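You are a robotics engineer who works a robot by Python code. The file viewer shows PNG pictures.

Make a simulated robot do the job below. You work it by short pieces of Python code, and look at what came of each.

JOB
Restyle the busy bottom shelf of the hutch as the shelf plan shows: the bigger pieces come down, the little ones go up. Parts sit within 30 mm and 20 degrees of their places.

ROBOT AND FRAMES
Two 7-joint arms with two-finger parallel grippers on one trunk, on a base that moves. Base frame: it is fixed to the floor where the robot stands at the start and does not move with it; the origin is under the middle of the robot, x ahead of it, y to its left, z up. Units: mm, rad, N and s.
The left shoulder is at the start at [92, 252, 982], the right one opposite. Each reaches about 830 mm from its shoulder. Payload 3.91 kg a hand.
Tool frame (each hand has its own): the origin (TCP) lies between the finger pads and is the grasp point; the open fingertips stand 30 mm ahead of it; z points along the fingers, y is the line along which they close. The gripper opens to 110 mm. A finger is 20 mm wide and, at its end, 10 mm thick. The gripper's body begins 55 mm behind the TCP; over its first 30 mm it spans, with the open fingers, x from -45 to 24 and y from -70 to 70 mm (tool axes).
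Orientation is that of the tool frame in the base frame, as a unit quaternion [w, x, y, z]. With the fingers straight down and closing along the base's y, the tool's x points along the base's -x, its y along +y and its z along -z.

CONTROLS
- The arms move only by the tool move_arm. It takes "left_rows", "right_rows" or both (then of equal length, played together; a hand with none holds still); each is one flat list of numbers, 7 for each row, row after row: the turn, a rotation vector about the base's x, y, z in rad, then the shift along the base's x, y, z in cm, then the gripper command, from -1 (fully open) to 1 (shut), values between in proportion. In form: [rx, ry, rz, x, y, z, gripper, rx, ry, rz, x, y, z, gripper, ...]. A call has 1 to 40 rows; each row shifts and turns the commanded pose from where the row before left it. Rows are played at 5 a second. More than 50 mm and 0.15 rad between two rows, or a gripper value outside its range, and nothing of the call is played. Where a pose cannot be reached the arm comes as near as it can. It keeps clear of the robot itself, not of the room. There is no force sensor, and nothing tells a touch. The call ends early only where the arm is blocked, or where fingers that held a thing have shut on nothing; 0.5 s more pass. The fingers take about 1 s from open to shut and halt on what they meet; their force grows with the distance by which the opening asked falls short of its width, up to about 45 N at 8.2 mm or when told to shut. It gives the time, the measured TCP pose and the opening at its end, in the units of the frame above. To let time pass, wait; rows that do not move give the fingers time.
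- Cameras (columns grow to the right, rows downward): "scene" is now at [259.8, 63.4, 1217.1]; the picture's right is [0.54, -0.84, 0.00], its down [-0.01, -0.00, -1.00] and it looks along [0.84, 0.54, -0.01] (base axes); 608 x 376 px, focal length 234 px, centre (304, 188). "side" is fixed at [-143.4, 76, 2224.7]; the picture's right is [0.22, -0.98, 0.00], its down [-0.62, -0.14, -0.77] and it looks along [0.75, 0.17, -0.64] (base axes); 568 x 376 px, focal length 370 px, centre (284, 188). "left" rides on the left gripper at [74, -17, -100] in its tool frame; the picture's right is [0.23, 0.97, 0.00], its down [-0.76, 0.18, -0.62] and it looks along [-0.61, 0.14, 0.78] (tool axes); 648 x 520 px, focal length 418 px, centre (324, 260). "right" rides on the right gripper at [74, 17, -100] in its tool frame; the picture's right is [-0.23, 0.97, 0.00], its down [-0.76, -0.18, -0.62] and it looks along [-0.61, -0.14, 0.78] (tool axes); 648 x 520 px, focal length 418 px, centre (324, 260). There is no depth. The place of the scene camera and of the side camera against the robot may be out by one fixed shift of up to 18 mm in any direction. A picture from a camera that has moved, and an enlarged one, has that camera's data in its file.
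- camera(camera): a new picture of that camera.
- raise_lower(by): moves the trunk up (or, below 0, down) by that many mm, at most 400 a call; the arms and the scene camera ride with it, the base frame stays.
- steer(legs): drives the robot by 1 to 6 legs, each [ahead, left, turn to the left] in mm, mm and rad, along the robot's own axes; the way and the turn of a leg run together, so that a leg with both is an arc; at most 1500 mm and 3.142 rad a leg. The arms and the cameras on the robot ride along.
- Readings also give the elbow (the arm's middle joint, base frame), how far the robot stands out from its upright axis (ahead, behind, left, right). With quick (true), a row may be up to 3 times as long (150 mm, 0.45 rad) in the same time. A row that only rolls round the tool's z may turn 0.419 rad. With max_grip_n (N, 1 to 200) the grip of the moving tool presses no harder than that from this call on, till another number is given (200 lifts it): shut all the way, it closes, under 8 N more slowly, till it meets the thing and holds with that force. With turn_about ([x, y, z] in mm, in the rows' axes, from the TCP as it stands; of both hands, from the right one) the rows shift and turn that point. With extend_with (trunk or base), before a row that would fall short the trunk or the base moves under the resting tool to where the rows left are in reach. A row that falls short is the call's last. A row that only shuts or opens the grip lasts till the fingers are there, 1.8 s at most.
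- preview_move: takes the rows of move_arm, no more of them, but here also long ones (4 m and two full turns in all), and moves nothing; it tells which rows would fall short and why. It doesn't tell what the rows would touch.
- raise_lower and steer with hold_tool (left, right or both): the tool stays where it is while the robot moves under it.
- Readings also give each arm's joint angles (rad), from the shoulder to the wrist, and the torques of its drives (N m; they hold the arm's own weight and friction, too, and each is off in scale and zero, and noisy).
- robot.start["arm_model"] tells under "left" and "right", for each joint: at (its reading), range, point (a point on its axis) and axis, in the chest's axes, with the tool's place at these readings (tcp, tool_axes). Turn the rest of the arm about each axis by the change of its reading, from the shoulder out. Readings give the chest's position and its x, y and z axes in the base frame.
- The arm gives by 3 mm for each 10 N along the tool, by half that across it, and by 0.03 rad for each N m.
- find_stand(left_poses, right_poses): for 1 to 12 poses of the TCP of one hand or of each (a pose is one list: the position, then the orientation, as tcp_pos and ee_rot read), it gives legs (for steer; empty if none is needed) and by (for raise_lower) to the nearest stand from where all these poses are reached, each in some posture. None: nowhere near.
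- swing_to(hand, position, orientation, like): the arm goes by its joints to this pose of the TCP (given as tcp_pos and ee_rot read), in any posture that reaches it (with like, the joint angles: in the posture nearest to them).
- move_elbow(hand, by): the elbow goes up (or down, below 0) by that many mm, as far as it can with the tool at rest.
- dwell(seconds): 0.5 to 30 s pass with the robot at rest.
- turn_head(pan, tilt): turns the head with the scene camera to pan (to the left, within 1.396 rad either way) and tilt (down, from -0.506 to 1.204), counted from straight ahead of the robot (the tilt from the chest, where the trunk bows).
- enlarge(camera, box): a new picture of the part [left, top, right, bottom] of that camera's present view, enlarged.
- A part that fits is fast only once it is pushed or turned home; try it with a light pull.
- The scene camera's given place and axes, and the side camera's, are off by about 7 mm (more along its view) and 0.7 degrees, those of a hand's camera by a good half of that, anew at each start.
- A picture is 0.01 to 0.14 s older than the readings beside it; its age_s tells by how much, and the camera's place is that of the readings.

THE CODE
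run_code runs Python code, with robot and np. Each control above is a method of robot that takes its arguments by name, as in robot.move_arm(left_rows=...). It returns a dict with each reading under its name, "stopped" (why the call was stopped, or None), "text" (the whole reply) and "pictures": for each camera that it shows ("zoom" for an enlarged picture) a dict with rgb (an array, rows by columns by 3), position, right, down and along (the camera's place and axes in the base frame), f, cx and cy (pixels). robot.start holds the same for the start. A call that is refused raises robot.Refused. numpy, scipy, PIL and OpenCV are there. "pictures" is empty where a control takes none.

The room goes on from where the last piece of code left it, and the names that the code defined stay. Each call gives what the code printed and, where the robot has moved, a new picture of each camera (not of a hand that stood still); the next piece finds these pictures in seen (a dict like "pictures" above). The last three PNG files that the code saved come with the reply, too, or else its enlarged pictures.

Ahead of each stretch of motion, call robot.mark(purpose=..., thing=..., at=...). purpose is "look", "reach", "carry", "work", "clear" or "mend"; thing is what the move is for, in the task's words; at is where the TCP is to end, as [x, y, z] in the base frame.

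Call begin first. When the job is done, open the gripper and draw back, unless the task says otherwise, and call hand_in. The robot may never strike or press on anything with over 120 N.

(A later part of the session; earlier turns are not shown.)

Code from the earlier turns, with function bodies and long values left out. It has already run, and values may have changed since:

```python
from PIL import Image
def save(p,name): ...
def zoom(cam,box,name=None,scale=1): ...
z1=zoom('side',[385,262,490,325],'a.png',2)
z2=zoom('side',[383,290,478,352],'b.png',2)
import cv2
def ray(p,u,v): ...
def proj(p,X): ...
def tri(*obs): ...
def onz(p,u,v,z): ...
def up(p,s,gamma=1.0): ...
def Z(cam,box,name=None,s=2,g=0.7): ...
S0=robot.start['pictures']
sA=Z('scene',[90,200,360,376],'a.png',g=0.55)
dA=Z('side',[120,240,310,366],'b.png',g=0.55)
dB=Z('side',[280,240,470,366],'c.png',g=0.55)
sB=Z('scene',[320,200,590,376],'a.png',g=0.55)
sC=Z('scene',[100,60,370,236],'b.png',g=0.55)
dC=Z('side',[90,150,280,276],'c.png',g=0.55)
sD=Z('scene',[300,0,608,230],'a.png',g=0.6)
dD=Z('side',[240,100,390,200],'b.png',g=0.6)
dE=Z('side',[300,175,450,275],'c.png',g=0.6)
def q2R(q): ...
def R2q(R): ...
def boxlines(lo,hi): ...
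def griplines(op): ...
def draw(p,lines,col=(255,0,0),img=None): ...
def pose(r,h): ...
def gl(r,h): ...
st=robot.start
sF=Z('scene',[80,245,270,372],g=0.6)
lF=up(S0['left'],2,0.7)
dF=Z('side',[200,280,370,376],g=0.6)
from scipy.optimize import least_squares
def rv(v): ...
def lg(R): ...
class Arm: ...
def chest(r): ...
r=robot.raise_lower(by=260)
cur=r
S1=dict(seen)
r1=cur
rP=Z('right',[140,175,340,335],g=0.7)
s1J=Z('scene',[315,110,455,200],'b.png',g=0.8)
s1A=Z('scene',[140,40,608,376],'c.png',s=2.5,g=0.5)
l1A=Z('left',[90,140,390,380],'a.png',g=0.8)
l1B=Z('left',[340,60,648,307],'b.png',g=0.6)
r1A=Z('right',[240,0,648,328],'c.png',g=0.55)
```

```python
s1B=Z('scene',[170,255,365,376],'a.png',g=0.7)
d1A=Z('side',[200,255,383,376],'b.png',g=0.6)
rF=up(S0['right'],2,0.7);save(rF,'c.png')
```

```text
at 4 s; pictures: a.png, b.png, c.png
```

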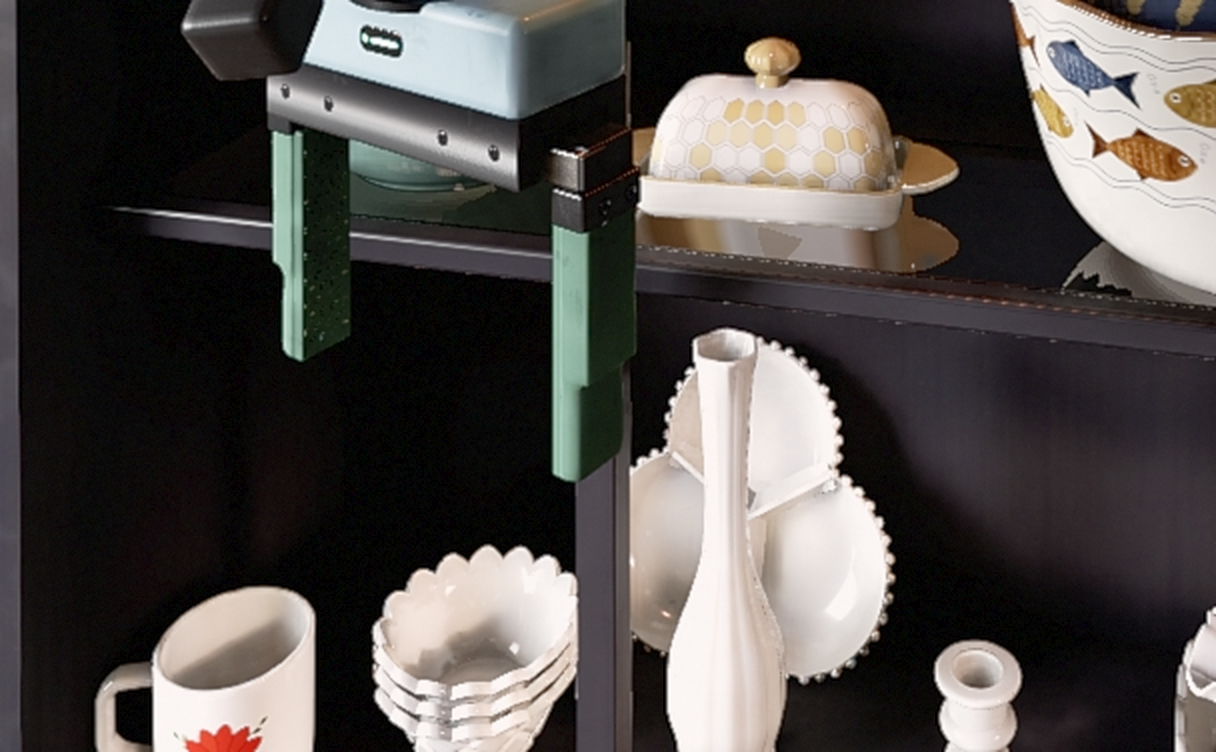

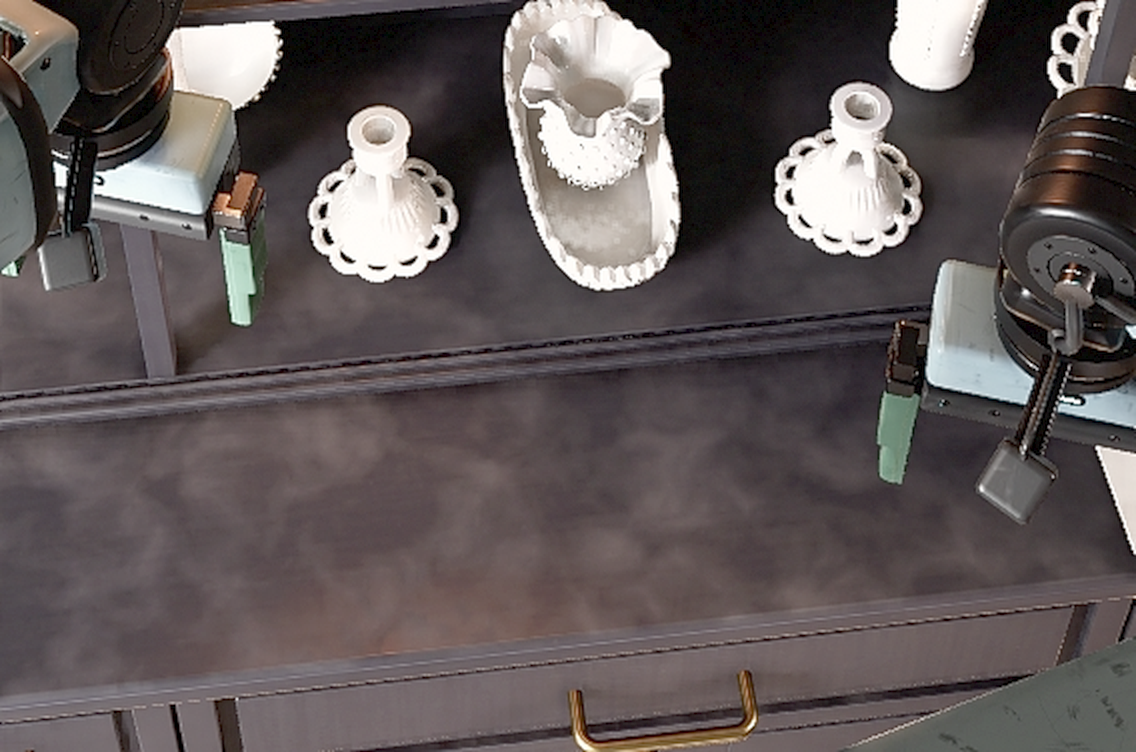

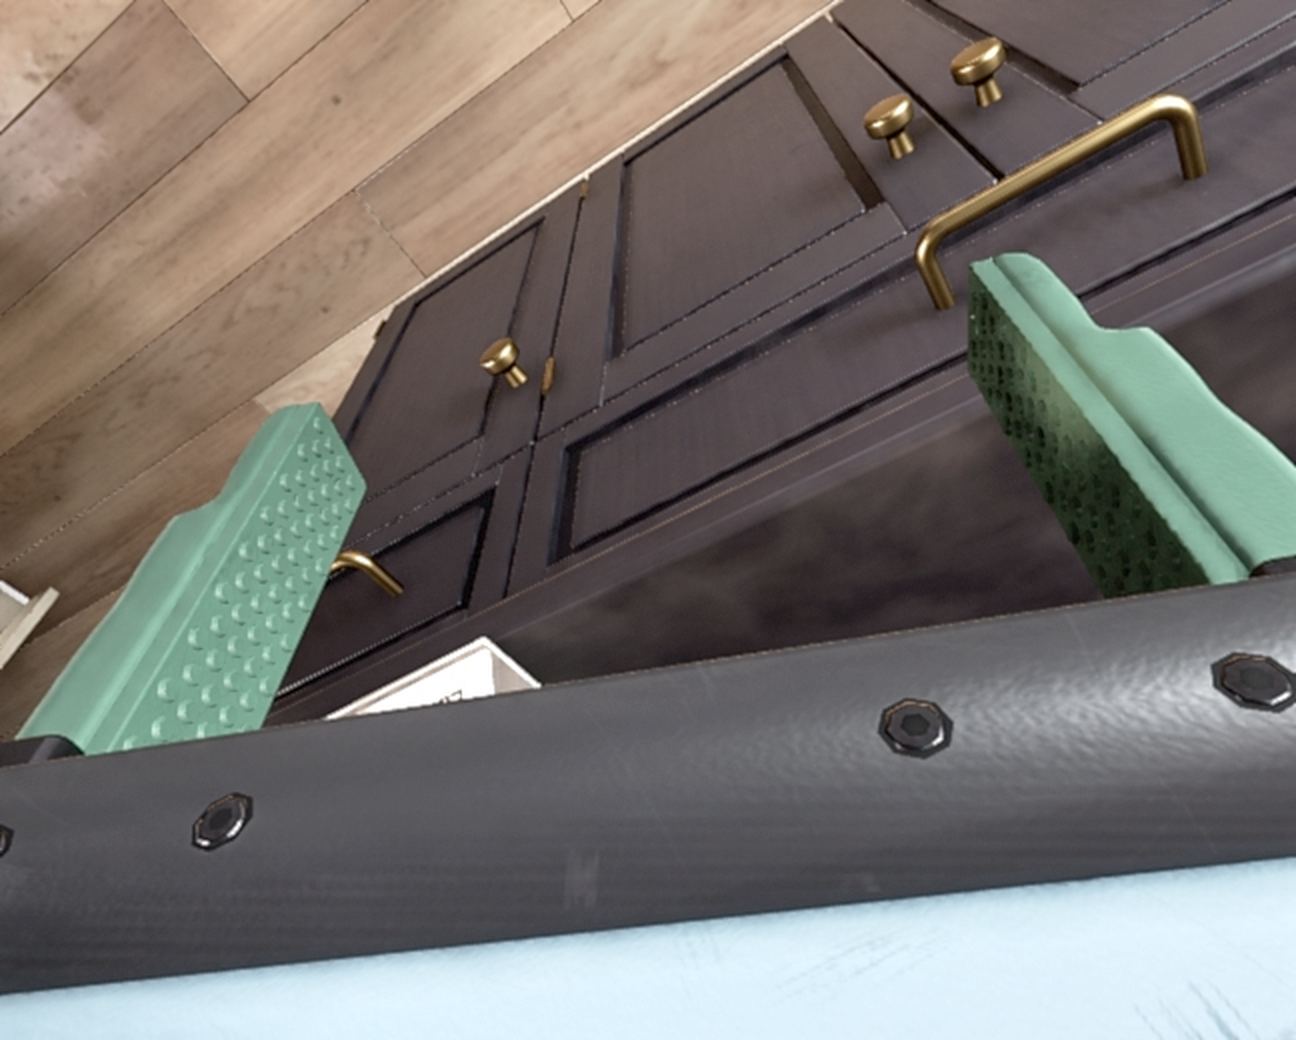

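```python
def tag(p,cam,ep,r=None):
    p['cam']=cam;p['ep']=ep;p['r']=r;return p
for p in (sA,sB,sC,sD,sF):tag(p,'scene',0,st)
for p in (s1A,s1B,s1J):tag(p,'scene',1,r1)
for p in (dA,dB,dC,dD,dE,dF):tag(p,'side',0,st)
tag(d1A,'side',0,r1);tag(lF,'left',0,st);tag(rF,'right',0,st)
for p in (l1A,l1B):tag(p,'left',1,r1)
for p in (r1A,rP):tag(p,'right',1,r1)
CAL={c:np.zeros(6) for c in ('scene','side','left','right')};EP={}
def cor(p,cal=None,ep=None):
    cal=CAL if cal is None else cal;ep=EP if ep is None else ep
    c=cal[p['cam']]+ep.get((p['cam'],p['ep']),0)
    M=np.array([p['right'],p['down'],p['along']]).T
    q=dict(p);q['position']=np.array(p['position'])+M@c[:3];M2=M@rv(c[3:]/1000)
    q['right'],q['down'],q['along']=M2.T;return q
OBS=[('cL',sA,941,352),('cL',dA,842,212),('cL',d1A,378.5,128),('cL',l1A,670,656),('cL',s1B,978,666),
('cR',sB,587,427),('cR',d1A,861,103),
('bud',sA,747,124),('bud',s1B,725,345),
('butter',sC,739,481),('butter',dC,828,460),('butter',s1B,772,56),
('flower',l1B,806,547),('flower',dA,314,403),
('hL',rF,1196,174),('hL',r1A,826,90),('hL',d1A,575,694),
('hR',rF,945,304),('hR',r1A,582,240),('hR',d1A,744,675),
('k1',rF,989,100),('k1',r1A,658,49),('k1',lF,207,62),
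('k2',rF,902,151),('k2',r1A,562,111),('k2',lF,118,73),
('k3',rF,518,381),('k3',r1A,114,404),
('card0',rF,484,637),('card0',r1A,101,582),('card1',r1A,294,811),('card1',dB,548,435),
('h3',rF,397,590),('h3',rP,1296-682,1040-930),
('@mLl',l1A,1172,119),('@mLl',l1B,91,450),('@mLl',d1A,147,379),('@mLl',lF,770,625),('@mLl',sA,595,600),
('@mLr',l1A,1113,125),('@mLr',l1B,31,457),('@mLr',d1A,175,377),('@mLr',lF,725,629),('@mLr',sA,626,604),
('@mRl',r1A,348,885),('@mRl',dB,526,371),('@mRr',r1A,318,899),('@mRr',dB,552,369),
('@wl',l1B,1057,345),('@wl',sA,159,531),('@wl',dA,192,497),
# gripper points
('#left tip + -',lF,292,260),('#left tip - -',lF,297,372),('#left tip + +',lF,977,403),('#left tip - +',lF,927,497),
('#right tip + -',rF,319,402),('#right tip - -',rF,367,487),('#right tip + +',rF,970,264),('#right tip - +',rF,968,371),
('#left s1 -',lF,289,768),('#left s1 +',lF,1078,870),('#right s1 -',rF,222,821),('#right s1 +',rF,916,727),('#right s2 +',rF,1256,682),
('#left s2 +',sF,396,197),('#left s1 +',sF,435,215),('#left s1 -',sF,544,264),('#left s2 -',sF,594,287),
('#left s2 +',s1B,285,91),('#left s1 +',s1B,328,103),('#left s1 -',s1B,442,137),('#left s2 -',s1B,494,153),
('#left tip + +',sF,444,529),('#left tip + -',sF,682,708),('#left tip + +',s1B,303,361),('#left tip + -',s1B,554,474),
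('#left s1 -',d1A,144,217),('#left s2 -',d1A,192,227),('#right s2 +',d1A,945,402),('#right s1 +',d1A,995,413),
('#left tip + -',d1A,231,323),('#right tip + +',d1A,901,485)]
HP=dict(x=693,y=203,th=331.6,z0=877,mi=291,mo=309,w=586,tx=10,tz=20,sx=22,sz=-75,s1=18,s2=36)
PTS={}
def point(name,p,hp,pts):
    if name[0]=='@':
        u={'mLl':-hp['mo'],'mLr':-hp['mi'],'mRl':hp['mi'],'mRr':hp['mo'],'wl':-hp['w']}[name[1:]];th=hp['th']/1000
        return np.array([hp['x']+u*np.sin(th),hp['y']-u*np.cos(th),hp['z0']])
    if name[0]=='#':
        a=name[1:].split();t,R=pose(p['r'],a[0]);sg=lambda s:1 if s=='+' else -1
        if a[1]=='tip':x=[sg(a[2])*hp['tx'],sg(a[3])*p['r'][a[0]+'_opening']/2,hp['tz']]
        else:x=[hp['sx'],sg(a[2])*hp[a[1]],hp['sz']]
        return R@x+t
    return pts[name]
def solve(verbose=True):
    global CAL,EP,HP,PTS
    names=sorted({o[0] for o in OBS if o[0][0] not in '@#'})
    for n in names:
        if n not in PTS:PTS[n]=tri(*[(cor(o[1]),o[2],o[3]) for o in OBS if o[0]==n])[0]
    eps=sorted({(o[1]['cam'],o[1]['ep']) for o in OBS if o[1]['cam']!='side'})
    cams=list(CAL);hk=list(HP)
    def un(x):
        cal={c:x[6*i:6*i+6] for i,c in enumerate(cams)};k=24
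        ep={e:x[k+6*i:k+6*i+6] for i,e in enumerate(eps)};k+=6*len(eps)
        hp=dict(zip(hk,x[k:k+len(hk)]));k+=len(hk)
        return cal,ep,hp,{n:x[k+3*i:k+3*i+3] for i,n in enumerate(names)}
    def f(x):
        cal,ep,hp,pts=un(x);res=[];cc={}
        for n,p,u,v in OBS:
            own=n.startswith('#'+p['cam']);key=(id(p),own)
            if key not in cc:cc[key]=cor(p,cal,{} if own else ep)
            res+=list((proj(cc[key],point(n,p,hp,pts))-[u,v])/(3 if n[0]=='#' else 1.5))
        for c in cams:res+=list(cal[c]/([10]*3+[10]*3 if c in('scene','side') else [3]*3+[5]*3))
        for e in eps:res+=list(ep[e]/([.5]*3+[1.2]*3))
        return np.array(res)
    x0=np.concatenate([CAL[c] for c in cams]+[EP.get(e,np.zeros(6)) for e in eps]+[list(HP.values())]+[PTS[n] for n in names])
    s=least_squares(f,x0,loss='soft_l1');CAL,EP,HP,PTS=un(s.x)
    res=f(s.x)[:2*len(OBS)].reshape(-1,2)
    print('rms',res.std());print(CAL);print({k:round(float(v),1) for k,v in HP.items()})
    for o,e in zip(OBS,res):
        if np.abs(e).max()>2:print(o[0],o[1]['cam'],o[1]['ep'],e)
def Hf():
    th=HP['th']/1000;return np.array([HP['x'],HP['y'],0]),np.array([[np.sin(th),np.cos(th),0],[-np.cos(th),np.sin(th),0],[0,0,1]])
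def toH(X):o,R=Hf();return (np.array(X)-o)@R
def toB(X):o,R=Hf();return np.array(X,float)@R.T+o
solve()
for n in PTS:print(n,toH(PTS[n]))
```

```text
rms 0.5847618152402396
{'scene': array([ 0.844, 10.854, -2.518,  0.235, 10.305,  3.907]), 'side': array([-2.086,  1.693, -2.117, -1.818, -1.071, -7.672]), 'left': array([0.265, 3.341, 7.166, 3.351, 0.808, 3.508]), 'right': array([ 2.801,  7.614,  0.414,  0.809, -2.438, -5.221])}
{'x': 699.1, 'y': 201.4, 'th': 340.1, 'z0': 863.0, 'mi': 291.7, 'mo': 309.6, 'w': 593.8, 'tx': 9.6, 'tz': 22.9, 'sx': 22.5, 'sz': -70.2, 's1': 25.0, 's2': 45.4}
@wl left 1 [0.038 2.367]
#left tip + - scene 0 [-0.197 -2.192]
bud [-285.214  138.056 1087.206]
butter [-256.218  127.681 1243.04 ]
cL [-148.449  104.976  965.14 ]
cR [178.637  96.435 959.224]
card0 [ 304.305 -191.796  838.289]
card1 [301.998 -34.216 833.018]
flower [-507.237   27.449  914.953]
h3 [ 411.219 -172.5    729.431]
hL [ -48.395 -174.712  735.001]
hR [  61.888 -174.316  733.676]
k1 [ -20.761 -178.364  544.577]
k2 [  35.042 -178.405  542.992]
k3 [ 343.312 -177.968  541.974]
at 4 s; pictures: none, as the robot has not moved
```

```python
HP.update(ty=0,ds=40,z1=1175,z2=1490,t=18)
LIN=[]
def addl(n,p,*pts):
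    for u,v in pts:LIN.append((n,p,u,v))
addl('mLl',sC,(547,20),(549,740));addl('mLl',dC,(622,10),(755,745));addl('mLl',s1A,(549,140),(553,930))
addl('mRr',sB,(1070,130),(1066,640));addl('mRr',sD,(1072,10));addl('mRr',s1A,(1327,70));addl('mRr',dE,(793,62),(610,745))
addl('t2',s1J,(100,662),(1000,663));addl('t2',dD,(10,682),(1130,602))
addl('b2',s1J,(10,709),(1200,714));addl('b2',sD,(10,257),(990,145));addl('b2',dD,(215,695),(620,666));addl('b2',sC,(230,115));addl('b2',dC,(350,302))
addl('b1',sB,(10,35),(970,51));addl('b1',sA,(500,24));addl('b1',dE,(345,560),(890,515));addl('b1',dC,(690,665),(920,646));addl('b1',s1B,(200,241),(1210,358))
addl('t1',s1B,(150,213),(540,255));addl('t1',dC,(350,684))
def line(n,hp):
    if n[0]=='m':
        u={'mLl':-hp['mo'],'mLr':-hp['mi'],'mRl':hp['mi'],'mRr':hp['mo']}[n];L=np.array([[u,0,900],[u,0,1700]])
    else:
        z=hp['z'+n[1]]-(hp['t'] if n[0]=='b' else 0);L=np.array([[-500,hp['ds'],z],[500,hp['ds'],z]])
    th=hp['th']/1000;return L@np.array([[np.sin(th),np.cos(th),0],[-np.cos(th),np.sin(th),0],[0,0,1]]).T+[hp['x'],hp['y'],0]
EPS={}
def solve(verbose=True):
    global CAL,EP,HP,PTS
    names=sorted({o[0] for o in OBS if o[0][0] not in '@#'})
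    for n in names:
        if n not in PTS:PTS[n]=tri(*[(cor(o[1]),o[2],o[3]) for o in OBS if o[0]==n])[0]
    eps=sorted({(o[1]['cam'],o[1]['ep']) for o in OBS if o[1]['cam']!='side'})
    cams=list(CAL);hk=list(HP)
    def un(x):
        cal={c:x[6*i:6*i+6] for i,c in enumerate(cams)};k=24
        ep={e:x[k+6*i:k+6*i+6] for i,e in enumerate(eps)};k+=6*len(eps)
        hp=dict(zip(hk,x[k:k+len(hk)]));k+=len(hk)
        return cal,ep,hp,{n:x[k+3*i:k+3*i+3] for i,n in enumerate(names)}
    def f(x):
        cal,ep,hp,pts=un(x);res=[];cc={}
        def C(p,own=False):
            key=(id(p),own)
            if key not in cc:cc[key]=cor(p,cal,{} if own else ep)
            return cc[key]
        for n,p,u,v in OBS:
            X=point(n,p,hp,pts)
            if ' tip ' in n:X=X+pose(p['r'],n[1:].split()[0])[1][:,1]*hp['ty']*(1 if n[-1]=='+' else -1)
            res+=list((proj(C(p,n.startswith('#'+p['cam'])),X)-[u,v])/(3 if n[0]=='#' else 1.5))
        for n,p,u,v in LIN:
            o,d=ray(C(p),u,v);L=line(n,hp);nn=np.cross(L[0]-o,L[1]-o);res.append(nn@d/np.linalg.norm(nn)*p['f']/1.5)
        for c in cams:res+=list(cal[c]/([10]*3+[10]*3 if c in('scene','side') else [3]*3+[5]*3))
        for e in eps:res+=list(ep[e]/EPS.get(e,[.5]*3+[1.2]*3))
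        res+=[(pts['cL'][2]-pts['cR'][2])/.5,(pts['hL'][2]-pts['hR'][2])/.5,(pts['k1'][2]-pts['k3'][2])/.5,hp['ty']/2]
        return np.array(res)
    x0=np.concatenate([CAL[c] for c in cams]+[EP.get(e,np.zeros(6)) for e in eps]+[list(HP.values())]+[PTS[n] for n in names])
    s=least_squares(f,x0,loss='soft_l1',max_nfev=30);CAL,EP,HP,PTS=un(s.x)
    R=f(s.x);res=R[:2*len(OBS)].reshape(-1,2)
    print('rms',res.std());print(CAL);print({k:round(float(v),1) for k,v in HP.items()})
    for o,e in zip(OBS,res):
        if np.abs(e).max()>2:print(o[0],o[1]['cam'],o[1]['ep'],e)
    for o,e in zip(LIN,R[2*len(OBS):]):
        if abs(e)>2:print(o[0],o[1]['cam'],o[2:],e)
solve()
for n in PTS:print(n,toH(PTS[n]))
```

```text
rms 0.5833070380248213
{'scene': array([ 2.038, 11.559, -3.826,  1.515,  7.798,  2.63 ]), 'side': array([-2.812,  2.994, -1.893, -1.513, -0.716, -7.728]), 'left': array([0.286, 2.265, 6.735, 2.314, 0.537, 2.31 ]), 'right': array([ 2.795,  6.508, -0.105, -0.843, -2.361, -5.578])}
{'x': 699.3, 'y': 201.3, 'th': 342.0, 'z0': 862.4, 'mi': 291.9, 'mo': 309.9, 'w': 594.1, 'tx': 9.8, 'tz': 24.8, 'sx': 23.0, 'sz': -69.5, 's1': 25.4, 's2': 46.1, 'ty': 0.9, 'ds': 44.9, 'z1': 1172.1, 'z2': 1481.5, 't': 14.6}
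@mRr side 0 [-0.25 -2.22]
@wl left 1 [0.015 2.086]
#left tip + + scene 0 [-2.142  0.966]
mRr side (610, 745) 3.37221552922323
b2 scene (10, 257) 3.6953172666416414
b2 scene (990, 145) 3.853477104399721
t1 side (350, 684) 2.809101852722209
bud [-284.865  136.294 1087.648]
butter [-256.276  126.455 1243.293]
cL [-148.451  105.466  964.242]
cR [177.049  90.377 964.023]
card0 [ 303.653 -192.846  838.381]
card1 [298.97  -39.569 839.815]
flower [-507.079   26.894  915.463]
h3 [ 410.632 -173.653  729.824]
hL [ -49.217 -174.859  734.113]
hR [  61.251 -175.173  734.092]
k1 [ -21.058 -178.831  545.04 ]
k2 [  34.689 -178.961  543.588]
k3 [ 341.923 -179.605  545.031]
at 4 s; pictures: none, as the robot has not moved
```

```python
def H(p):
    q=cor(p);o,R=Hf();q['position']=toH(q['position'])
    for k in('right','down','along'):q[k]=np.array(q[k])@R
    return q
def axis(*views):
    # views: (pic,(ul,vl),(ur,vr)) outline points at the same level
    A=[];b=[]
    for p,l,r_ in views:
        o,d1=ray(H(p),*l);_,d2=ray(H(p),*r_);m=d1[:2]/np.linalg.norm(d1[:2])+d2[:2]/np.linalg.norm(d2[:2]);n=np.array([m[1],-m[0]]);n/=np.linalg.norm(n)
        A.append(n);b.append(n@o[:2])
    return np.array(A),np.array(b)
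def prof(p,c,*pts):
    out=[]
    for u,v in pts:
        o,d=ray(H(p),u,v);s=((np.array(c[:2])-o[:2])@d[:2])/(d[:2]@d[:2]);X=o+s*d
        out.append((np.sign(X[0]-c[0])*np.linalg.norm(X[:2]-c[:2]),X[2]))
    return np.array(out).round(1)
def fitcircle(obs,x0,fixz=None):
    def f(x):
        z=x[3] if fixz is None else fixz
        return [np.linalg.norm(onz(H(p),u,v,z)[:2]-x[:2])-x[2] for p,pts in obs for u,v in pts]
    s=least_squares(f,np.array(x0,float));return s.x.round(1),np.abs(s.fun).max().round(1)
def circ(c,r,z):
    a=np.linspace(0,2*np.pi,61);return np.c_[c[0]+r*np.cos(a),c[1]+r*np.sin(a),np.full(61,z)]
def ond(p,u,v,dd):
    o,d=ray(H(p),u,v);return o+d*(dd-o[1])/d[1]
print('crock rim',fitcircle([(dE,[(345,170),(450,103),(578,190),(470,260),(385,118),(540,135)]),(sD,[(668,413),(760,384),(874,388),(820,377)])],[205,130,55,1325]))
print('jar lid',fitcircle([(dD,[(362,180),(500,256),(630,190),(410,237),(590,236)]),(sD,[(366,62),(518,28)])],[0,150,50,1625]))
print('jar base',fitcircle([(dD,[(322,470),(490,580),(644,470),(380,556),(600,552)])],[0,150,65],1484))
print('jar knob neck',tri((H(dD),498,142),(H(s1J),594,168)))
print('pitcher rim',tri((H(sC),373,213),(H(dC),342,297)))
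print('back strip',tri((H(sB),205,40),(H(s1J),508,100)))
print('back floor',onz(H(sB),60,400,862),onz(H(dD),200,355,1482),onz(H(dE),260,322,1172),onz(H(dC),900,428,1172))
sBk=dict(sB);sBk['rgb']=(255*np.clip(sB['rgb']/120,0,1)**.7).astype(np.uint8);save(sBk,'a.png')
d1P=tag(Z('side',[118,180,228,260],'b.png',g=0.55),'side',0,r1)
d1D=tag(Z('side',[250,248,340,308],'c.png',g=1.2),'side',0,r1)
```

```text
crock rim (array([ 224.7,  117.1,   55.6, 1343. ]), np.float64(1.7))
jar lid (array([  16.5,  155.2,   55.8, 1638.9]), np.float64(1.2))
jar base (array([ 18.1, 160.3,  73.2]), np.float64(0.8))
jar knob neck (array([  16.845,  154.722, 1658.541]), [0.4, 0.4])
pitcher rim (array([-503.307,  101.923, 1421.922]), [0.4, 0.4])
back strip (array([  -64.05 , -1319.317,  1292.767]), [40.2, 40.2])
back floor [-111.531  279.219  862.   ] [-100.727  277.174 1482.   ] [ 161.518  201.832 1172.   ] [-214.966  220.578 1172.   ]
at 4 s; pictures: a.png, b.png, c.png
```

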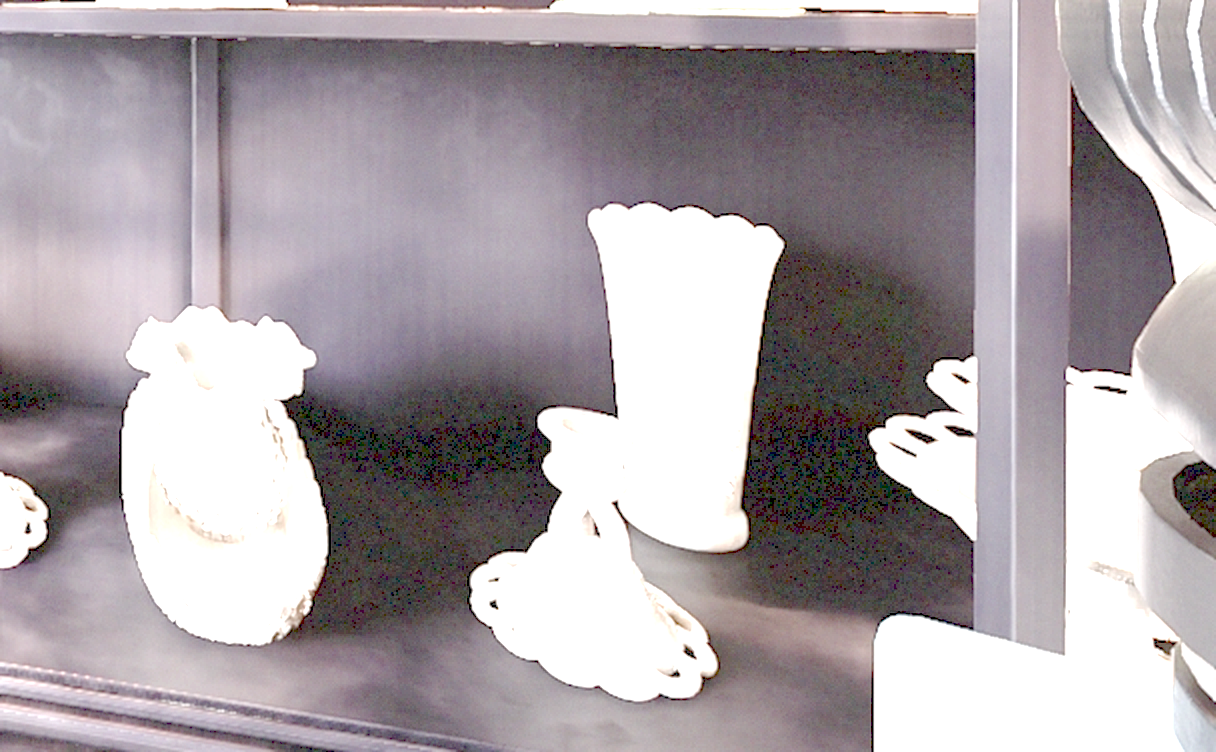

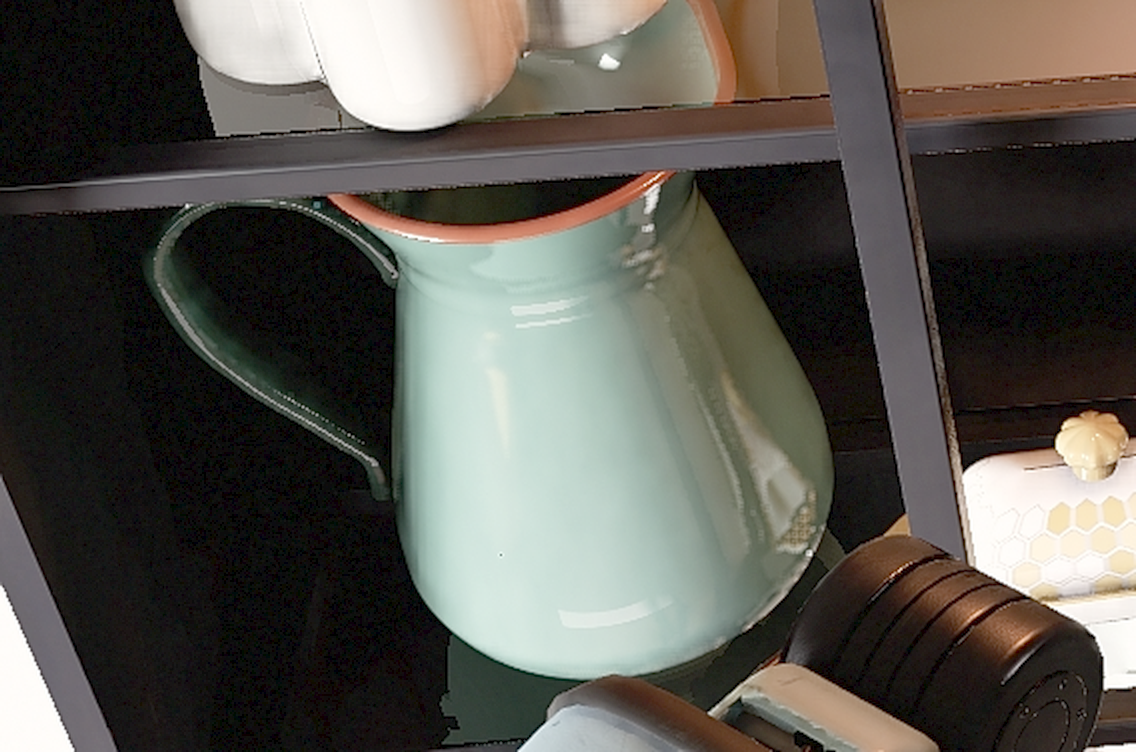

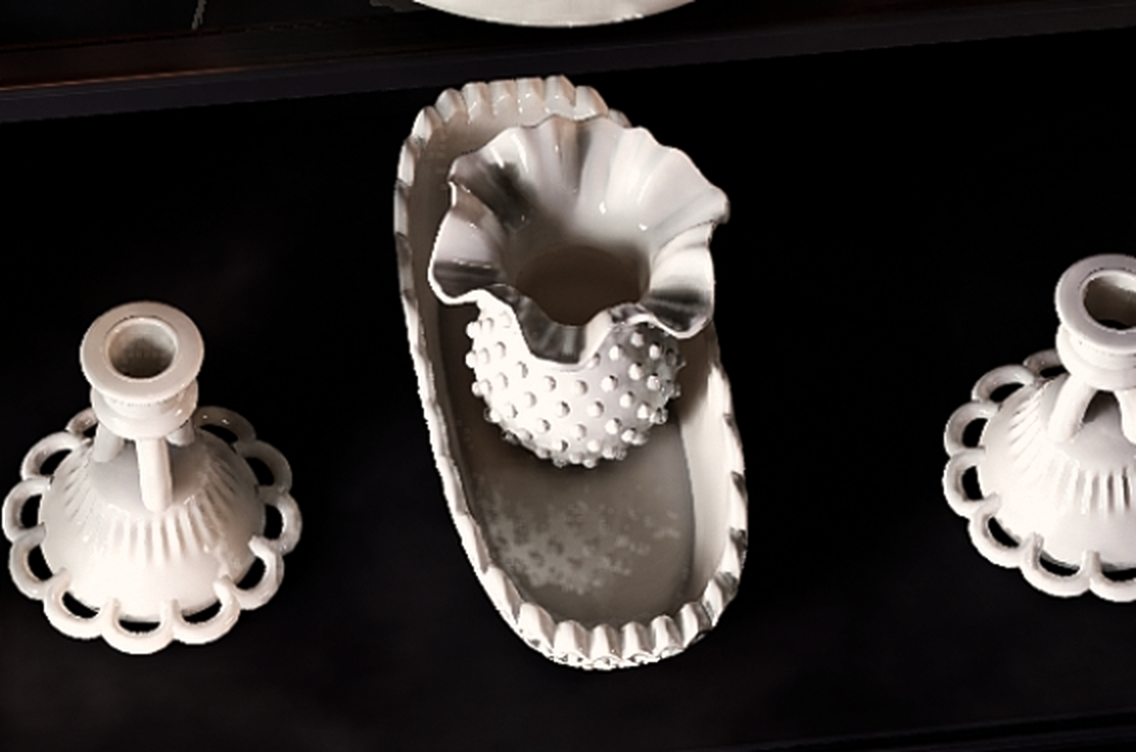

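```python
print('jar',prof(s1J,(16.7,155),(438,238),(762,215),(449,256),(748,238),(444,300),(756,300),(427,420),(776,420),(392,640),(813,640),(555,128),(637,125),(573,160),(617,160),(596,97)))
print('crock',prof(sD,(224.7,117),(668,420),(875,395),(677,450),(865,450),(677,600),(865,600),(668,645),(874,645)))
print('crock s1',prof(s1A,(224.7,117),(1057,560),(1202,575),(1062,620),(1195,640)))
print('crock base',fitcircle([(dE,[(313,425),(350,476),(430,495),(500,472),(528,430)])],[224,117,55],1176))
A,b=axis((d1P,(396,520),(832,470)),(d1P,(398,280),(697,190)));print(A,b)
print('pitch rim',fitcircle([(d1P,[(335,203),(400,233),(480,241),(570,229),(665,181)]),(sC,[(373,213),(400,197),(450,192),(500,194),(540,203)])],[-455,130,60,1422]))
for c in [(-450,135),(-450,150)]:
    print('pitch',prof(sC,c,(373,215),(405,295),(403,320),(366,460),(620,520),(600,410),(612,243),(304,320),(350,258)))
    print(prof(d1P,c,(396,520),(832,470),(398,280),(697,190)))
print('handle',tri((H(sC),304,322),(H(d1P),146,262)),'spout',tri((H(sC),613,243),(H(dC),578,165)))
print('bud',prof(sA,(-285,136),(719,124),(775,124),(727,200),(768,200),(728,260),(766,260),(715,340),(785,340),(698,400),(796,400),(708,465),(790,465)))
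print('cand',prof(sA,(-148.5,105.5),(904,355),(978,355),(914,378),(968,378),(908,398),(975,398),(912,440),(972,440),(852,522),(1031,522)))
print('tall vase rim',fitcircle([(sB,[(620,510),(670,545),(720,552),(748,530)]),(dB,[(379,140),(420,176),(459,148)])],[263,205,30],866))
print(prof(sB,(265,205),(588,220),(784,243),(606,300),(765,320),(617,400),(750,430)))
dp=[(520,80),(440,100),(400,165),(397,230),(420,385),(462,545),(510,622),(600,632),(680,622),(742,555),(740,440),(716,335),(630,120),(590,92)]
print('dish rim',np.array([onz(H(d1D),u,v,904) for u,v in dp]))
print('dish front tooth',tri((H(d1D),600,626),(H(sB),212,575)),tri((H(d1D),600,626),(H(sB),232,577)))
print('vase',tri((H(d1D),578,235),(H(sB),221,350)),tri((H(d1D),575,365),(H(sB),223,465),(H(l1A),272,630)))
```

```text
jar [[ -53.9 1636.5]
 [  56.3 1636.8]
 [ -50.1 1629.7]
 [  51.7 1629.2]
 [ -51.9 1613.6]
 [  54.3 1607.3]
 [ -58.  1569.7]
 [  60.7 1565. ]
 [ -70.7 1488.7]
 [  72.4 1488.2]
 [ -12.8 1674.1]
 [  15.1 1672.8]
 [  -6.6 1662.1]
 [   8.4 1660.9]
 [   1.3 1684.1]]
crock [[ -56.1 1338.5]
 [  55.9 1338. ]
 [ -50.6 1316.9]
 [  51.3 1304.5]
 [ -50.4 1211.4]
 [  51.6 1210.6]
 [ -55.8 1179.6]
 [  56.  1182.5]]
crock s1 [[ -55.6 1338.5]
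 [  57.1 1339.6]
 [ -51.3 1279.2]
 [  52.3 1279.9]]
crock base (array([225.7, 122.2,  56.1]), np.float64(2.3))
[[0.963 0.27 ]
 [0.963 0.271]] [-387.865 -388.803]
pitch rim (array([-442. ,  144.7,   74.7, 1419.5]), np.float64(2.5))
pitch [[ -62.4 1417.6]
 [ -43.9 1367.9]
 [ -45.1 1351.3]
 [ -67.1 1257.8]
 [  93.3 1219.8]
 [  80.  1297.3]
 [  88.4 1415.2]
 [-101.2 1344.3]
 [ -75.6 1387.6]]
[[ -72.1 1246.7]
 [  90.1 1212.2]
 [ -46.7 1359.9]
 [  62.3 1367.9]]
pitch [[ -72.2 1420.9]
 [ -53.4 1370.5]
 [ -54.7 1353.5]
 [ -77.  1258.6]
 [  86.  1220.1]
 [  72.5 1298.9]
 [  81.1 1418.9]
 [-111.6 1346.4]
 [ -85.6 1390.3]]
[[ -77.3 1233.1]
 [  87.2 1197.5]
 [ -51.6 1347.8]
 [  59.  1355.5]]
handle (array([-586.922,  134.883, 1361.773]), [2.6, 2.6]) spout (array([-385.608,  203.681, 1423.605]), [0.6, 0.6])
bud [[ -17.5 1088.4]
 [  18.1 1087.1]
 [ -12.6 1039.1]
 [  13.4 1037.8]
 [ -12.1 1000.3]
 [  12.1  998.8]
 [ -20.4  949.4]
 [  24.1  946. ]
 [ -31.1  912. ]
 [  31.1  906.4]
 [ -25.   869.4]
 [  27.2  864. ]]
cand [[-22.1 963.1]
 [ 21.4 962.9]
 [-16.2 949.4]
 [ 15.5 949.2]
 [-19.8 937.7]
 [ 19.6 937.6]
 [-17.4 912.9]
 [ 17.8 912.8]
 [-52.6 867.2]
 [ 52.3 866.7]]
tall vase rim (array([264.6, 198.2,  31.3]), np.float64(2.5))
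[[ -45.3 1033.7]
 [  48.2 1036. ]
 [ -35.8  986.1]
 [  40.   990.6]
 [ -30.1  926.1]
 [  33.6  926.1]]
dish rim [[ -2.08  254.208 904.   ]
 [-32.248 248.12  904.   ]
 [-49.98  220.048 904.   ]
 [-54.201 191.293 904.   ]
 [-53.531 124.599 904.   ]
 [-46.841  59.277 904.   ]
 [-34.708  28.254 904.   ]
 [ -5.897  21.266 904.   ]
 [ 20.728  22.103 904.   ]
 [ 45.187  45.172 904.   ]
 [ 52.043  90.257 904.   ]
 [ 50.927 134.095 904.   ]
 [ 35.194 231.37  904.   ]
 [ 22.591 245.84  904.   ]]
dish front tooth (array([ -5.613,  23.467, 904.047]), [0.0, 0.0]) (array([ -0.824,  25.395, 902.285]), [4.5, 4.5])
vase (array([  0.996, 132.283, 968.434]), [0.4, 0.4]) (array([  1.7  , 128.935, 903.869]), [1.8, 0.8, 1.9])
at 4 s; pictures: none, as the robot has not moved
```

```python
Z1=tag(up(z1,2),'side',0,st);Z2=tag(up(z2,2),'side',0,st)
# card plane from points seen by side and right cameras
fl=lambda u,v:(1296-u,1040-v)
cp=[tri((H(Z2),*a),(H(rP),*fl(*b))) for a,b in [((161,286),(516,266)),((259,273),(646,198)),((387,277),(812,153)),((609,372),(1086,207)),((154,407),(542,474)),((319,548),(779,601)),((535,345),(1000,198))]]
print(cp)
P=np.array([c[0] for c in cp]);c0=P.mean(0);n=np.linalg.svd(P-c0)[2][2];n*=np.sign(-n[1]);print(n)
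ex=np.cross([0,0,1],n);ex/=np.linalg.norm(ex);ey=np.cross(ex,n);print(ex,ey)
def rect(p,x0,x1,y0,y1,s):
    xs,ys=np.meshgrid(np.arange(x0,x1,1/s),np.arange(y0,y1,1/s));X=c0+xs[...,None]*ex+ys[...,None]*ey
    uv=(proj(H(p),X.reshape(-1,3)).reshape(*xs.shape,2)-.5).astype(np.float32);return cv2.remap(p['rgb'],uv[...,0],uv[...,1],cv2.INTER_CUBIC)
Image.fromarray(rect(Z2,-90,270,-150,90,4)).save('a.png')
Image.fromarray(rect(rP,-75,105,-45,75,8)).save('b.png')
s0=tag(dict(S0['scene']),'scene',0,st);s1=tag(dict(S1['scene']),'scene',1,r1)
print('table',tri((H(s0),22,272),(H(s1),63,321)))
```

```text
[(array([ 332.708, -146.936, 1005.475]), [0.6, 0.6]), (array([ 365.175, -144.787, 1003.358]), [0.5, 0.5]), (array([ 409.423, -144.253,  991.63 ]), [0.2, 0.2]), (array([ 488.145, -158.09 ,  945.53 ]), [0.3, 0.3]), (array([ 335.773, -160.324,  957.869]), [0.3, 0.3]), (array([ 397.82 , -177.862,  891.412]), [0.2, 0.2]), (array([ 461.943, -153.899,  959.002]), [0.2, 0.2])]
[ 0.046 -0.953  0.298]
[ 0.999  0.048 -0.   ] [ 0.014 -0.298 -0.954]
table (array([-1504.393,   282.187,   817.415]), [0.3, 0.3])
at 4 s; pictures: a.png, b.png
```

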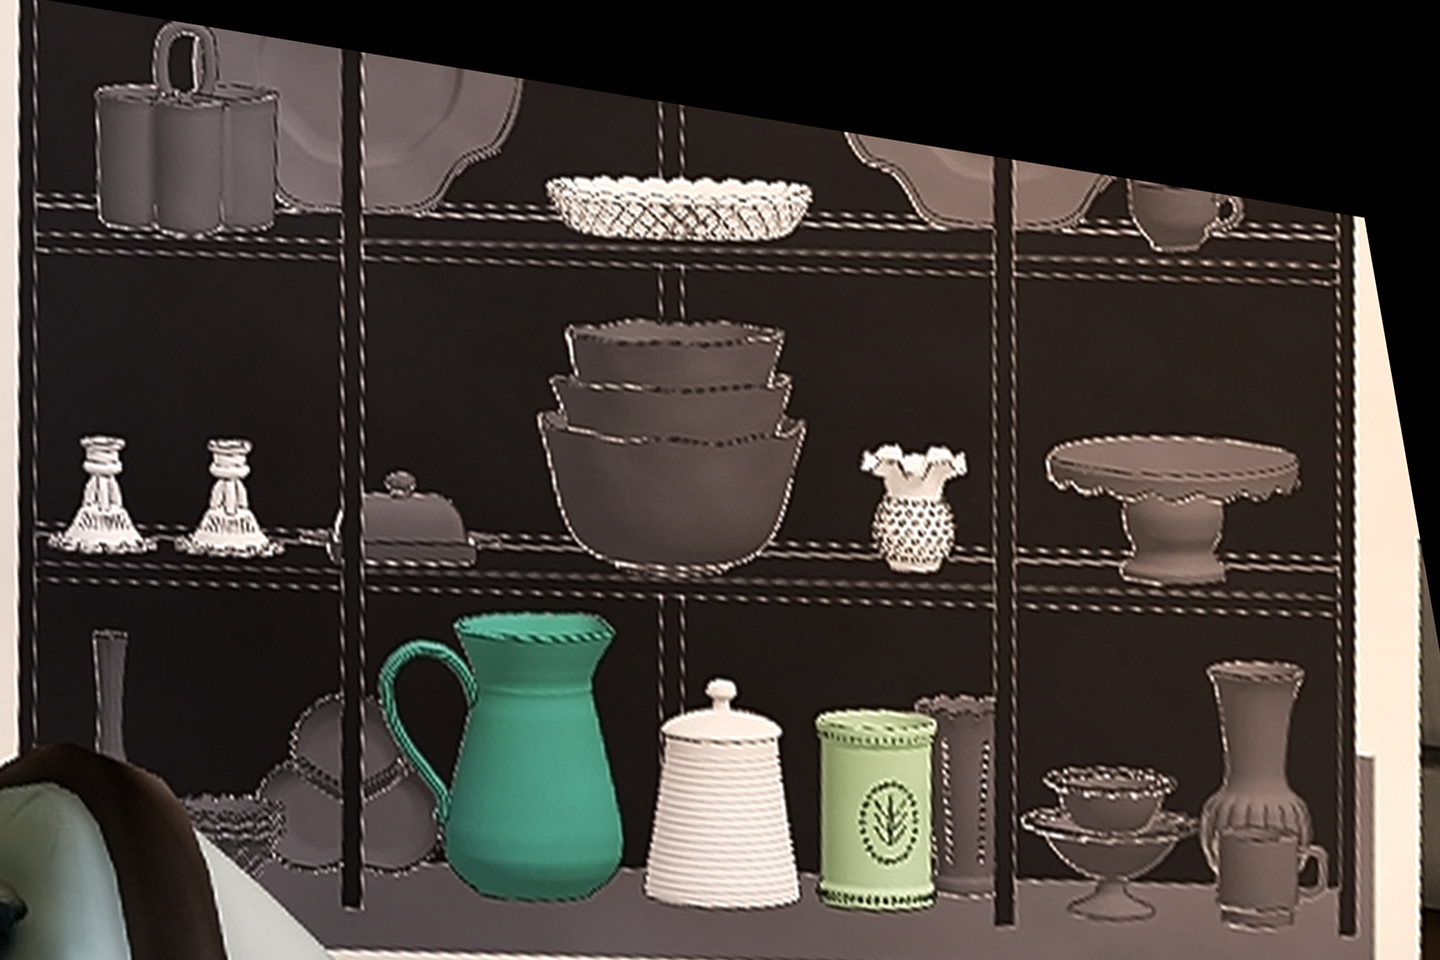

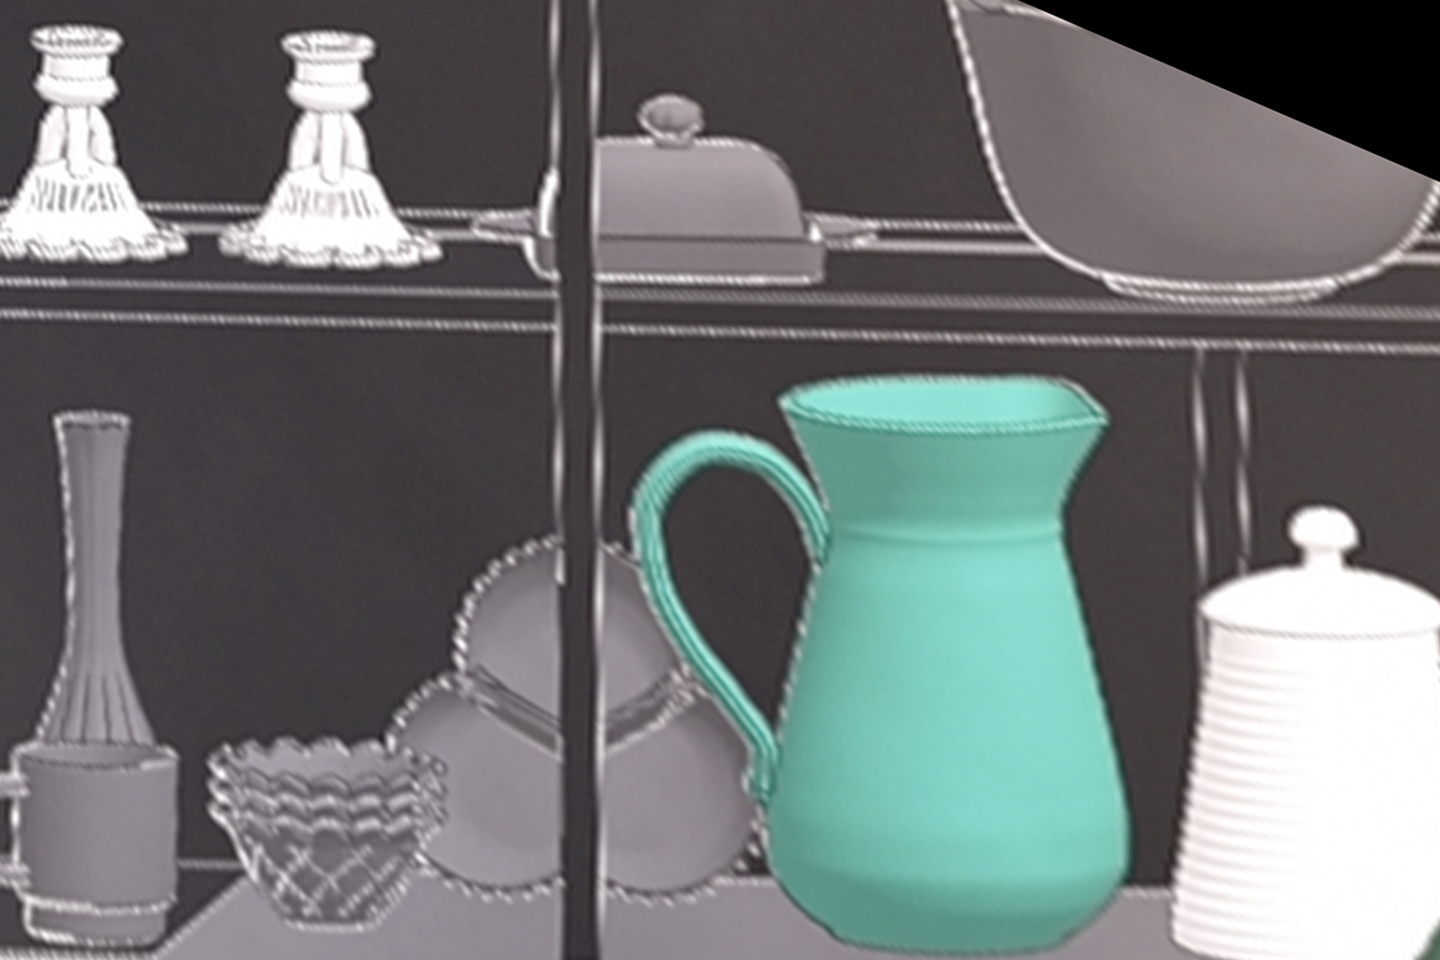

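```python
robot.mark(purpose='look',thing='room for the base in front of the hutch',at=list(cur['right_tcp_pos']))
r=robot.turn_head(pan=0.0,tilt=1.15);cur=r
p=robot.camera(camera='scene')['pictures']['scene'];sb=tag(up(p,2,0.7),'scene',2,r);save(sb,'a.png');print({k:v for k,v in p.items() if k!='rgb'})
```

```text
{'position': array([ 101.2,   -0.1, 1382. ]), 'right': array([-0.001, -1.   ,  0.   ]), 'down': array([-0.913,  0.001, -0.408]), 'along': array([ 0.408, -0.001, -0.913]), 'f': 233.7, 'cx': 304.0, 'cy': 188.0, 'age_s': 0.095}
at 6 s; pictures: scene, side, a.png
```

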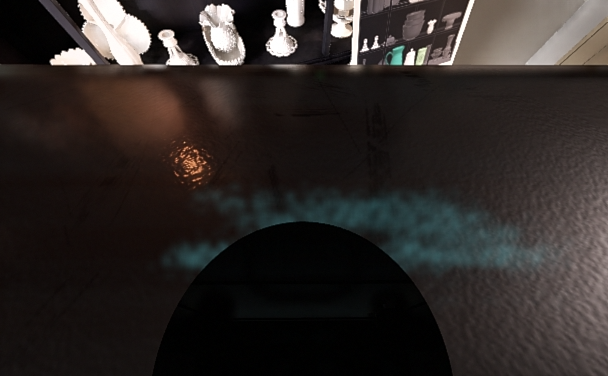

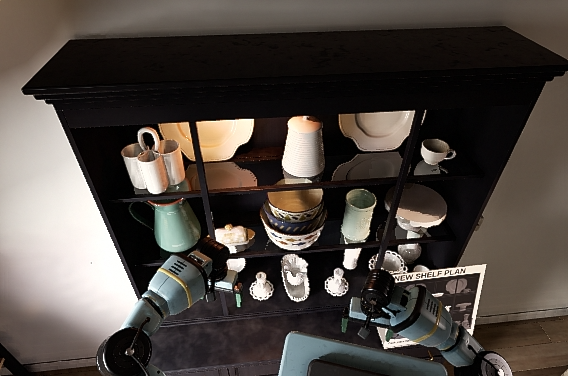

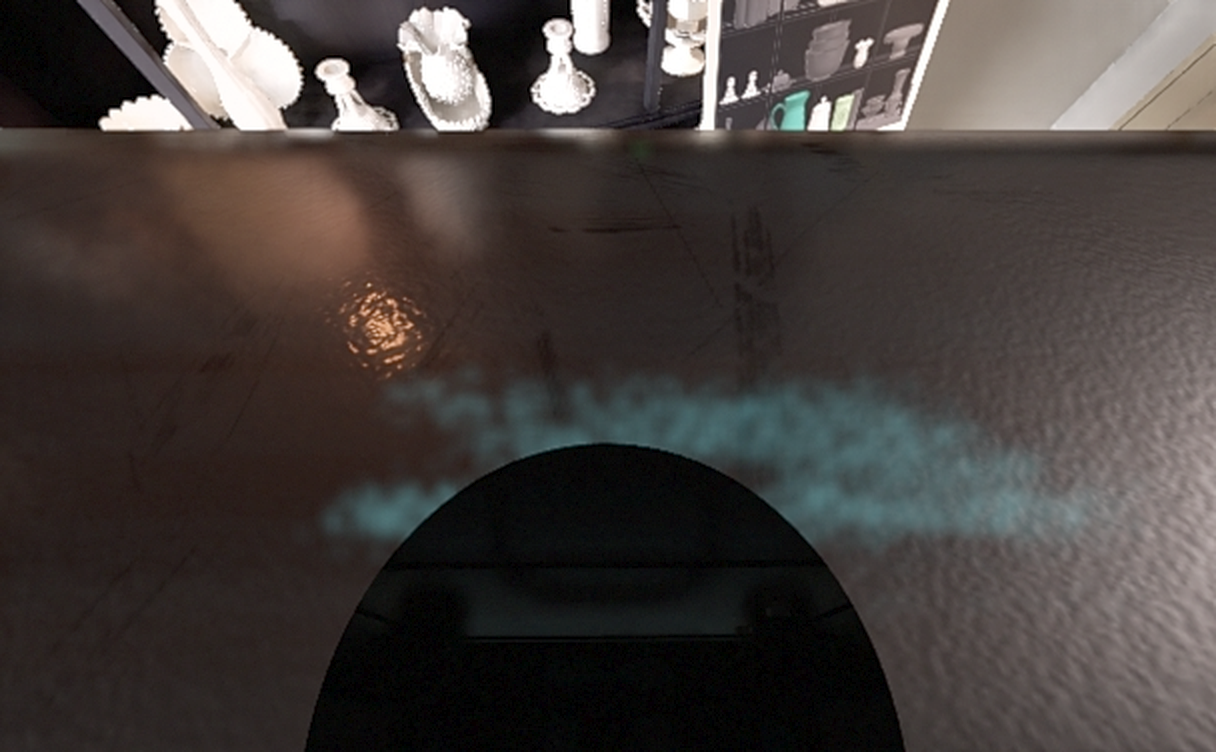

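```python
def Rh(yaw=0,pitch=0,roll=0):
    # hutch frame; fingers into the hutch, camera on top; yaw to the left, pitch down, degrees
    R0=np.array([[0,0,1.],[1,0,0],[0,1,0]]).T
    return rv([0,0,np.radians(yaw)])@rv([-np.radians(pitch),0,0])@R0@rv([0,0,np.radians(roll)])
def PB(p,R): return [float(x) for x in list(toB(p))+R2q(Hf()[1]@R)]
def legend(legs,b):
    x,y,th=b
    for a,l,t in legs:
        V=np.eye(2) if abs(t)<1e-6 else np.array([[np.sin(t),np.cos(t)-1],[1-np.cos(t),np.sin(t)]])/t
        d=np.array([[np.cos(th),-np.sin(th)],[np.sin(th),np.cos(th)]])@V@[a,l];x+=d[0];y+=d[1];th+=t
    return toH([x,y,0])[:2],np.degrees(th-HP['th']/1000)
import time
for dd in (150,220,260,300,340):
    t=time.time()
    r=robot.find_stand(left_poses=[PB([-250,dd,1300],Rh())],right_poses=[PB([250,dd,1300],Rh())]);print(dd,r['text'],time.time()-t)
    if r.get('legs'):print(legend(r['legs'],cur['robot x, y, heading']))
```

```text
150 legs: [[225.0, 75.0, 0.0]]
by: -100.0 0.3871488571166992
(array([ -40.882, -492.894]), np.float64(-19.535875269907642))
220 legs: [[225.0, 75.0, 0.0], [0.0, 0.0, 0.262]]
by: -100.0 0.461944580078125
(array([ -40.882, -492.894]), np.float64(-4.524381037480073))
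260 legs: [[225.0, 75.0, 0.0], [0.0, 0.0, 0.262]]
by: -100.0 0.547501802444458
(array([ -40.882, -492.894]), np.float64(-4.524381037480073))
300 legs: [[225.0, 75.0, 0.0], [0.0, 0.0, 0.262]]
by: -100.0 0.5562257766723633
(array([ -40.882, -492.894]), np.float64(-4.524381037480073))
340 legs: None
by: None 0.4825561046600342
at 6 s; pictures: scene, side
```

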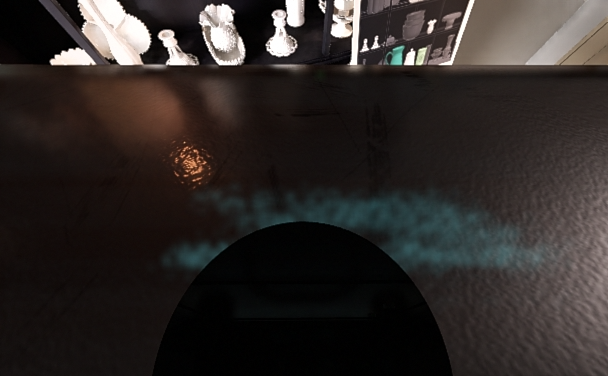

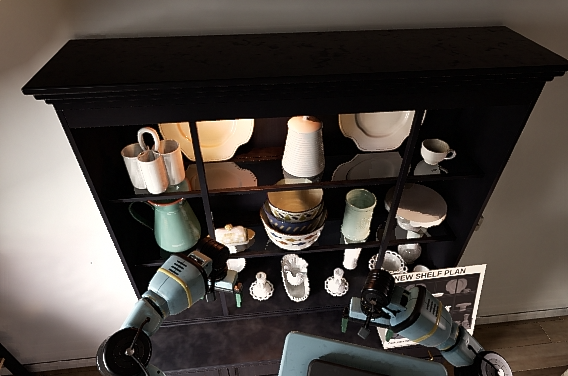

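```python
out=set()
for uu in (-500,-350,-200,-50,100):
  for dd in (280,320,350):
    r=robot.find_stand(left_poses=[PB([uu-250,dd,1300],Rh())],right_poses=[PB([uu+250,dd,1300],Rh())])
    if r.get('legs'):e=legend(r['legs'],cur['robot x, y, heading']);out.add((round(e[0][1]),round(e[0][0]),round(e[1]),r['by']))
  for dd in (300,380,450):
    r=robot.find_stand(right_poses=[PB([uu+250,dd,1400],Rh())])
    if r.get('legs'):e=legend(r['legs'],cur['robot x, y, heading']);out.add((round(e[0][1]),round(e[0][0]),round(e[1]),r['by']))
print(sorted(out))
print('valance',ond(s1A,600,128,0),ond(s1A,1270,58,0),ond(dD,200,138,0))
print('bowls',ond(s1A,742,580,150),ond(s1A,995,592,150),ond(s1A,870,497,200))
print('cake',ond(sD,914,510,150),'plates',ond(s1A,757,300,255),ond(s1A,997,300,255),onz(H(dD),1000,388,1482))
print('butter',onz(H(dC),690,538,1195),onz(H(dC),986,495,1195))
print('card top',[ (lambda o,d:o+d*((c0-o)@n)/(d@n))(*ray(H(Z1),*a)) for a in [(55,180),(1094,60)]])
print('clover',tri((H(sA),893,335),(H(dA),750,135)),onz(H(sA),825,424,862))
```

```text
[(-538, -137, 40, 0.0), (-518, 30, 40, 0.0), (-513, -207, 40, 0.0), (-513, -207, 70, 0.0), (-497, 196, 40, 0.0), (-497, 196, 70, 0.0), (-493, -41, -5, -100.0), (-493, -41, 40, 0.0), (-493, -41, 70, 0.0), (-488, -278, -5, -100.0), (-488, -278, 40, 0.0), (-488, -278, 70, 0.0), (-484, -515, -5, -100.0), (-96, -935, -20, 0.0)]
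valance [-258.982    0.    1754.802] [ 274.365    0.    1754.388] [-115.11     0.    1754.065]
bowls [-144.321  150.    1297.125] [ 118.722  150.    1299.033] [  -2.037  200.    1388.07 ]
cake [ 327.983  150.    1272.319] plates [-136.231  255.    1629.516] [ 146.238  255.    1617.885] [ 273.198  209.227 1482.   ]
butter [-345.884  115.138 1195.   ] [-161.19   131.515 1195.   ]
card top [array([ 294.228,  -96.193, 1169.488]), array([ 659.382,  -81.203, 1161.024])]
clover (array([-209.703,  210.749,  928.163]), [1.3, 1.3]) [-257.931  207.692  862.   ]
at 6 s; pictures: scene, side
```

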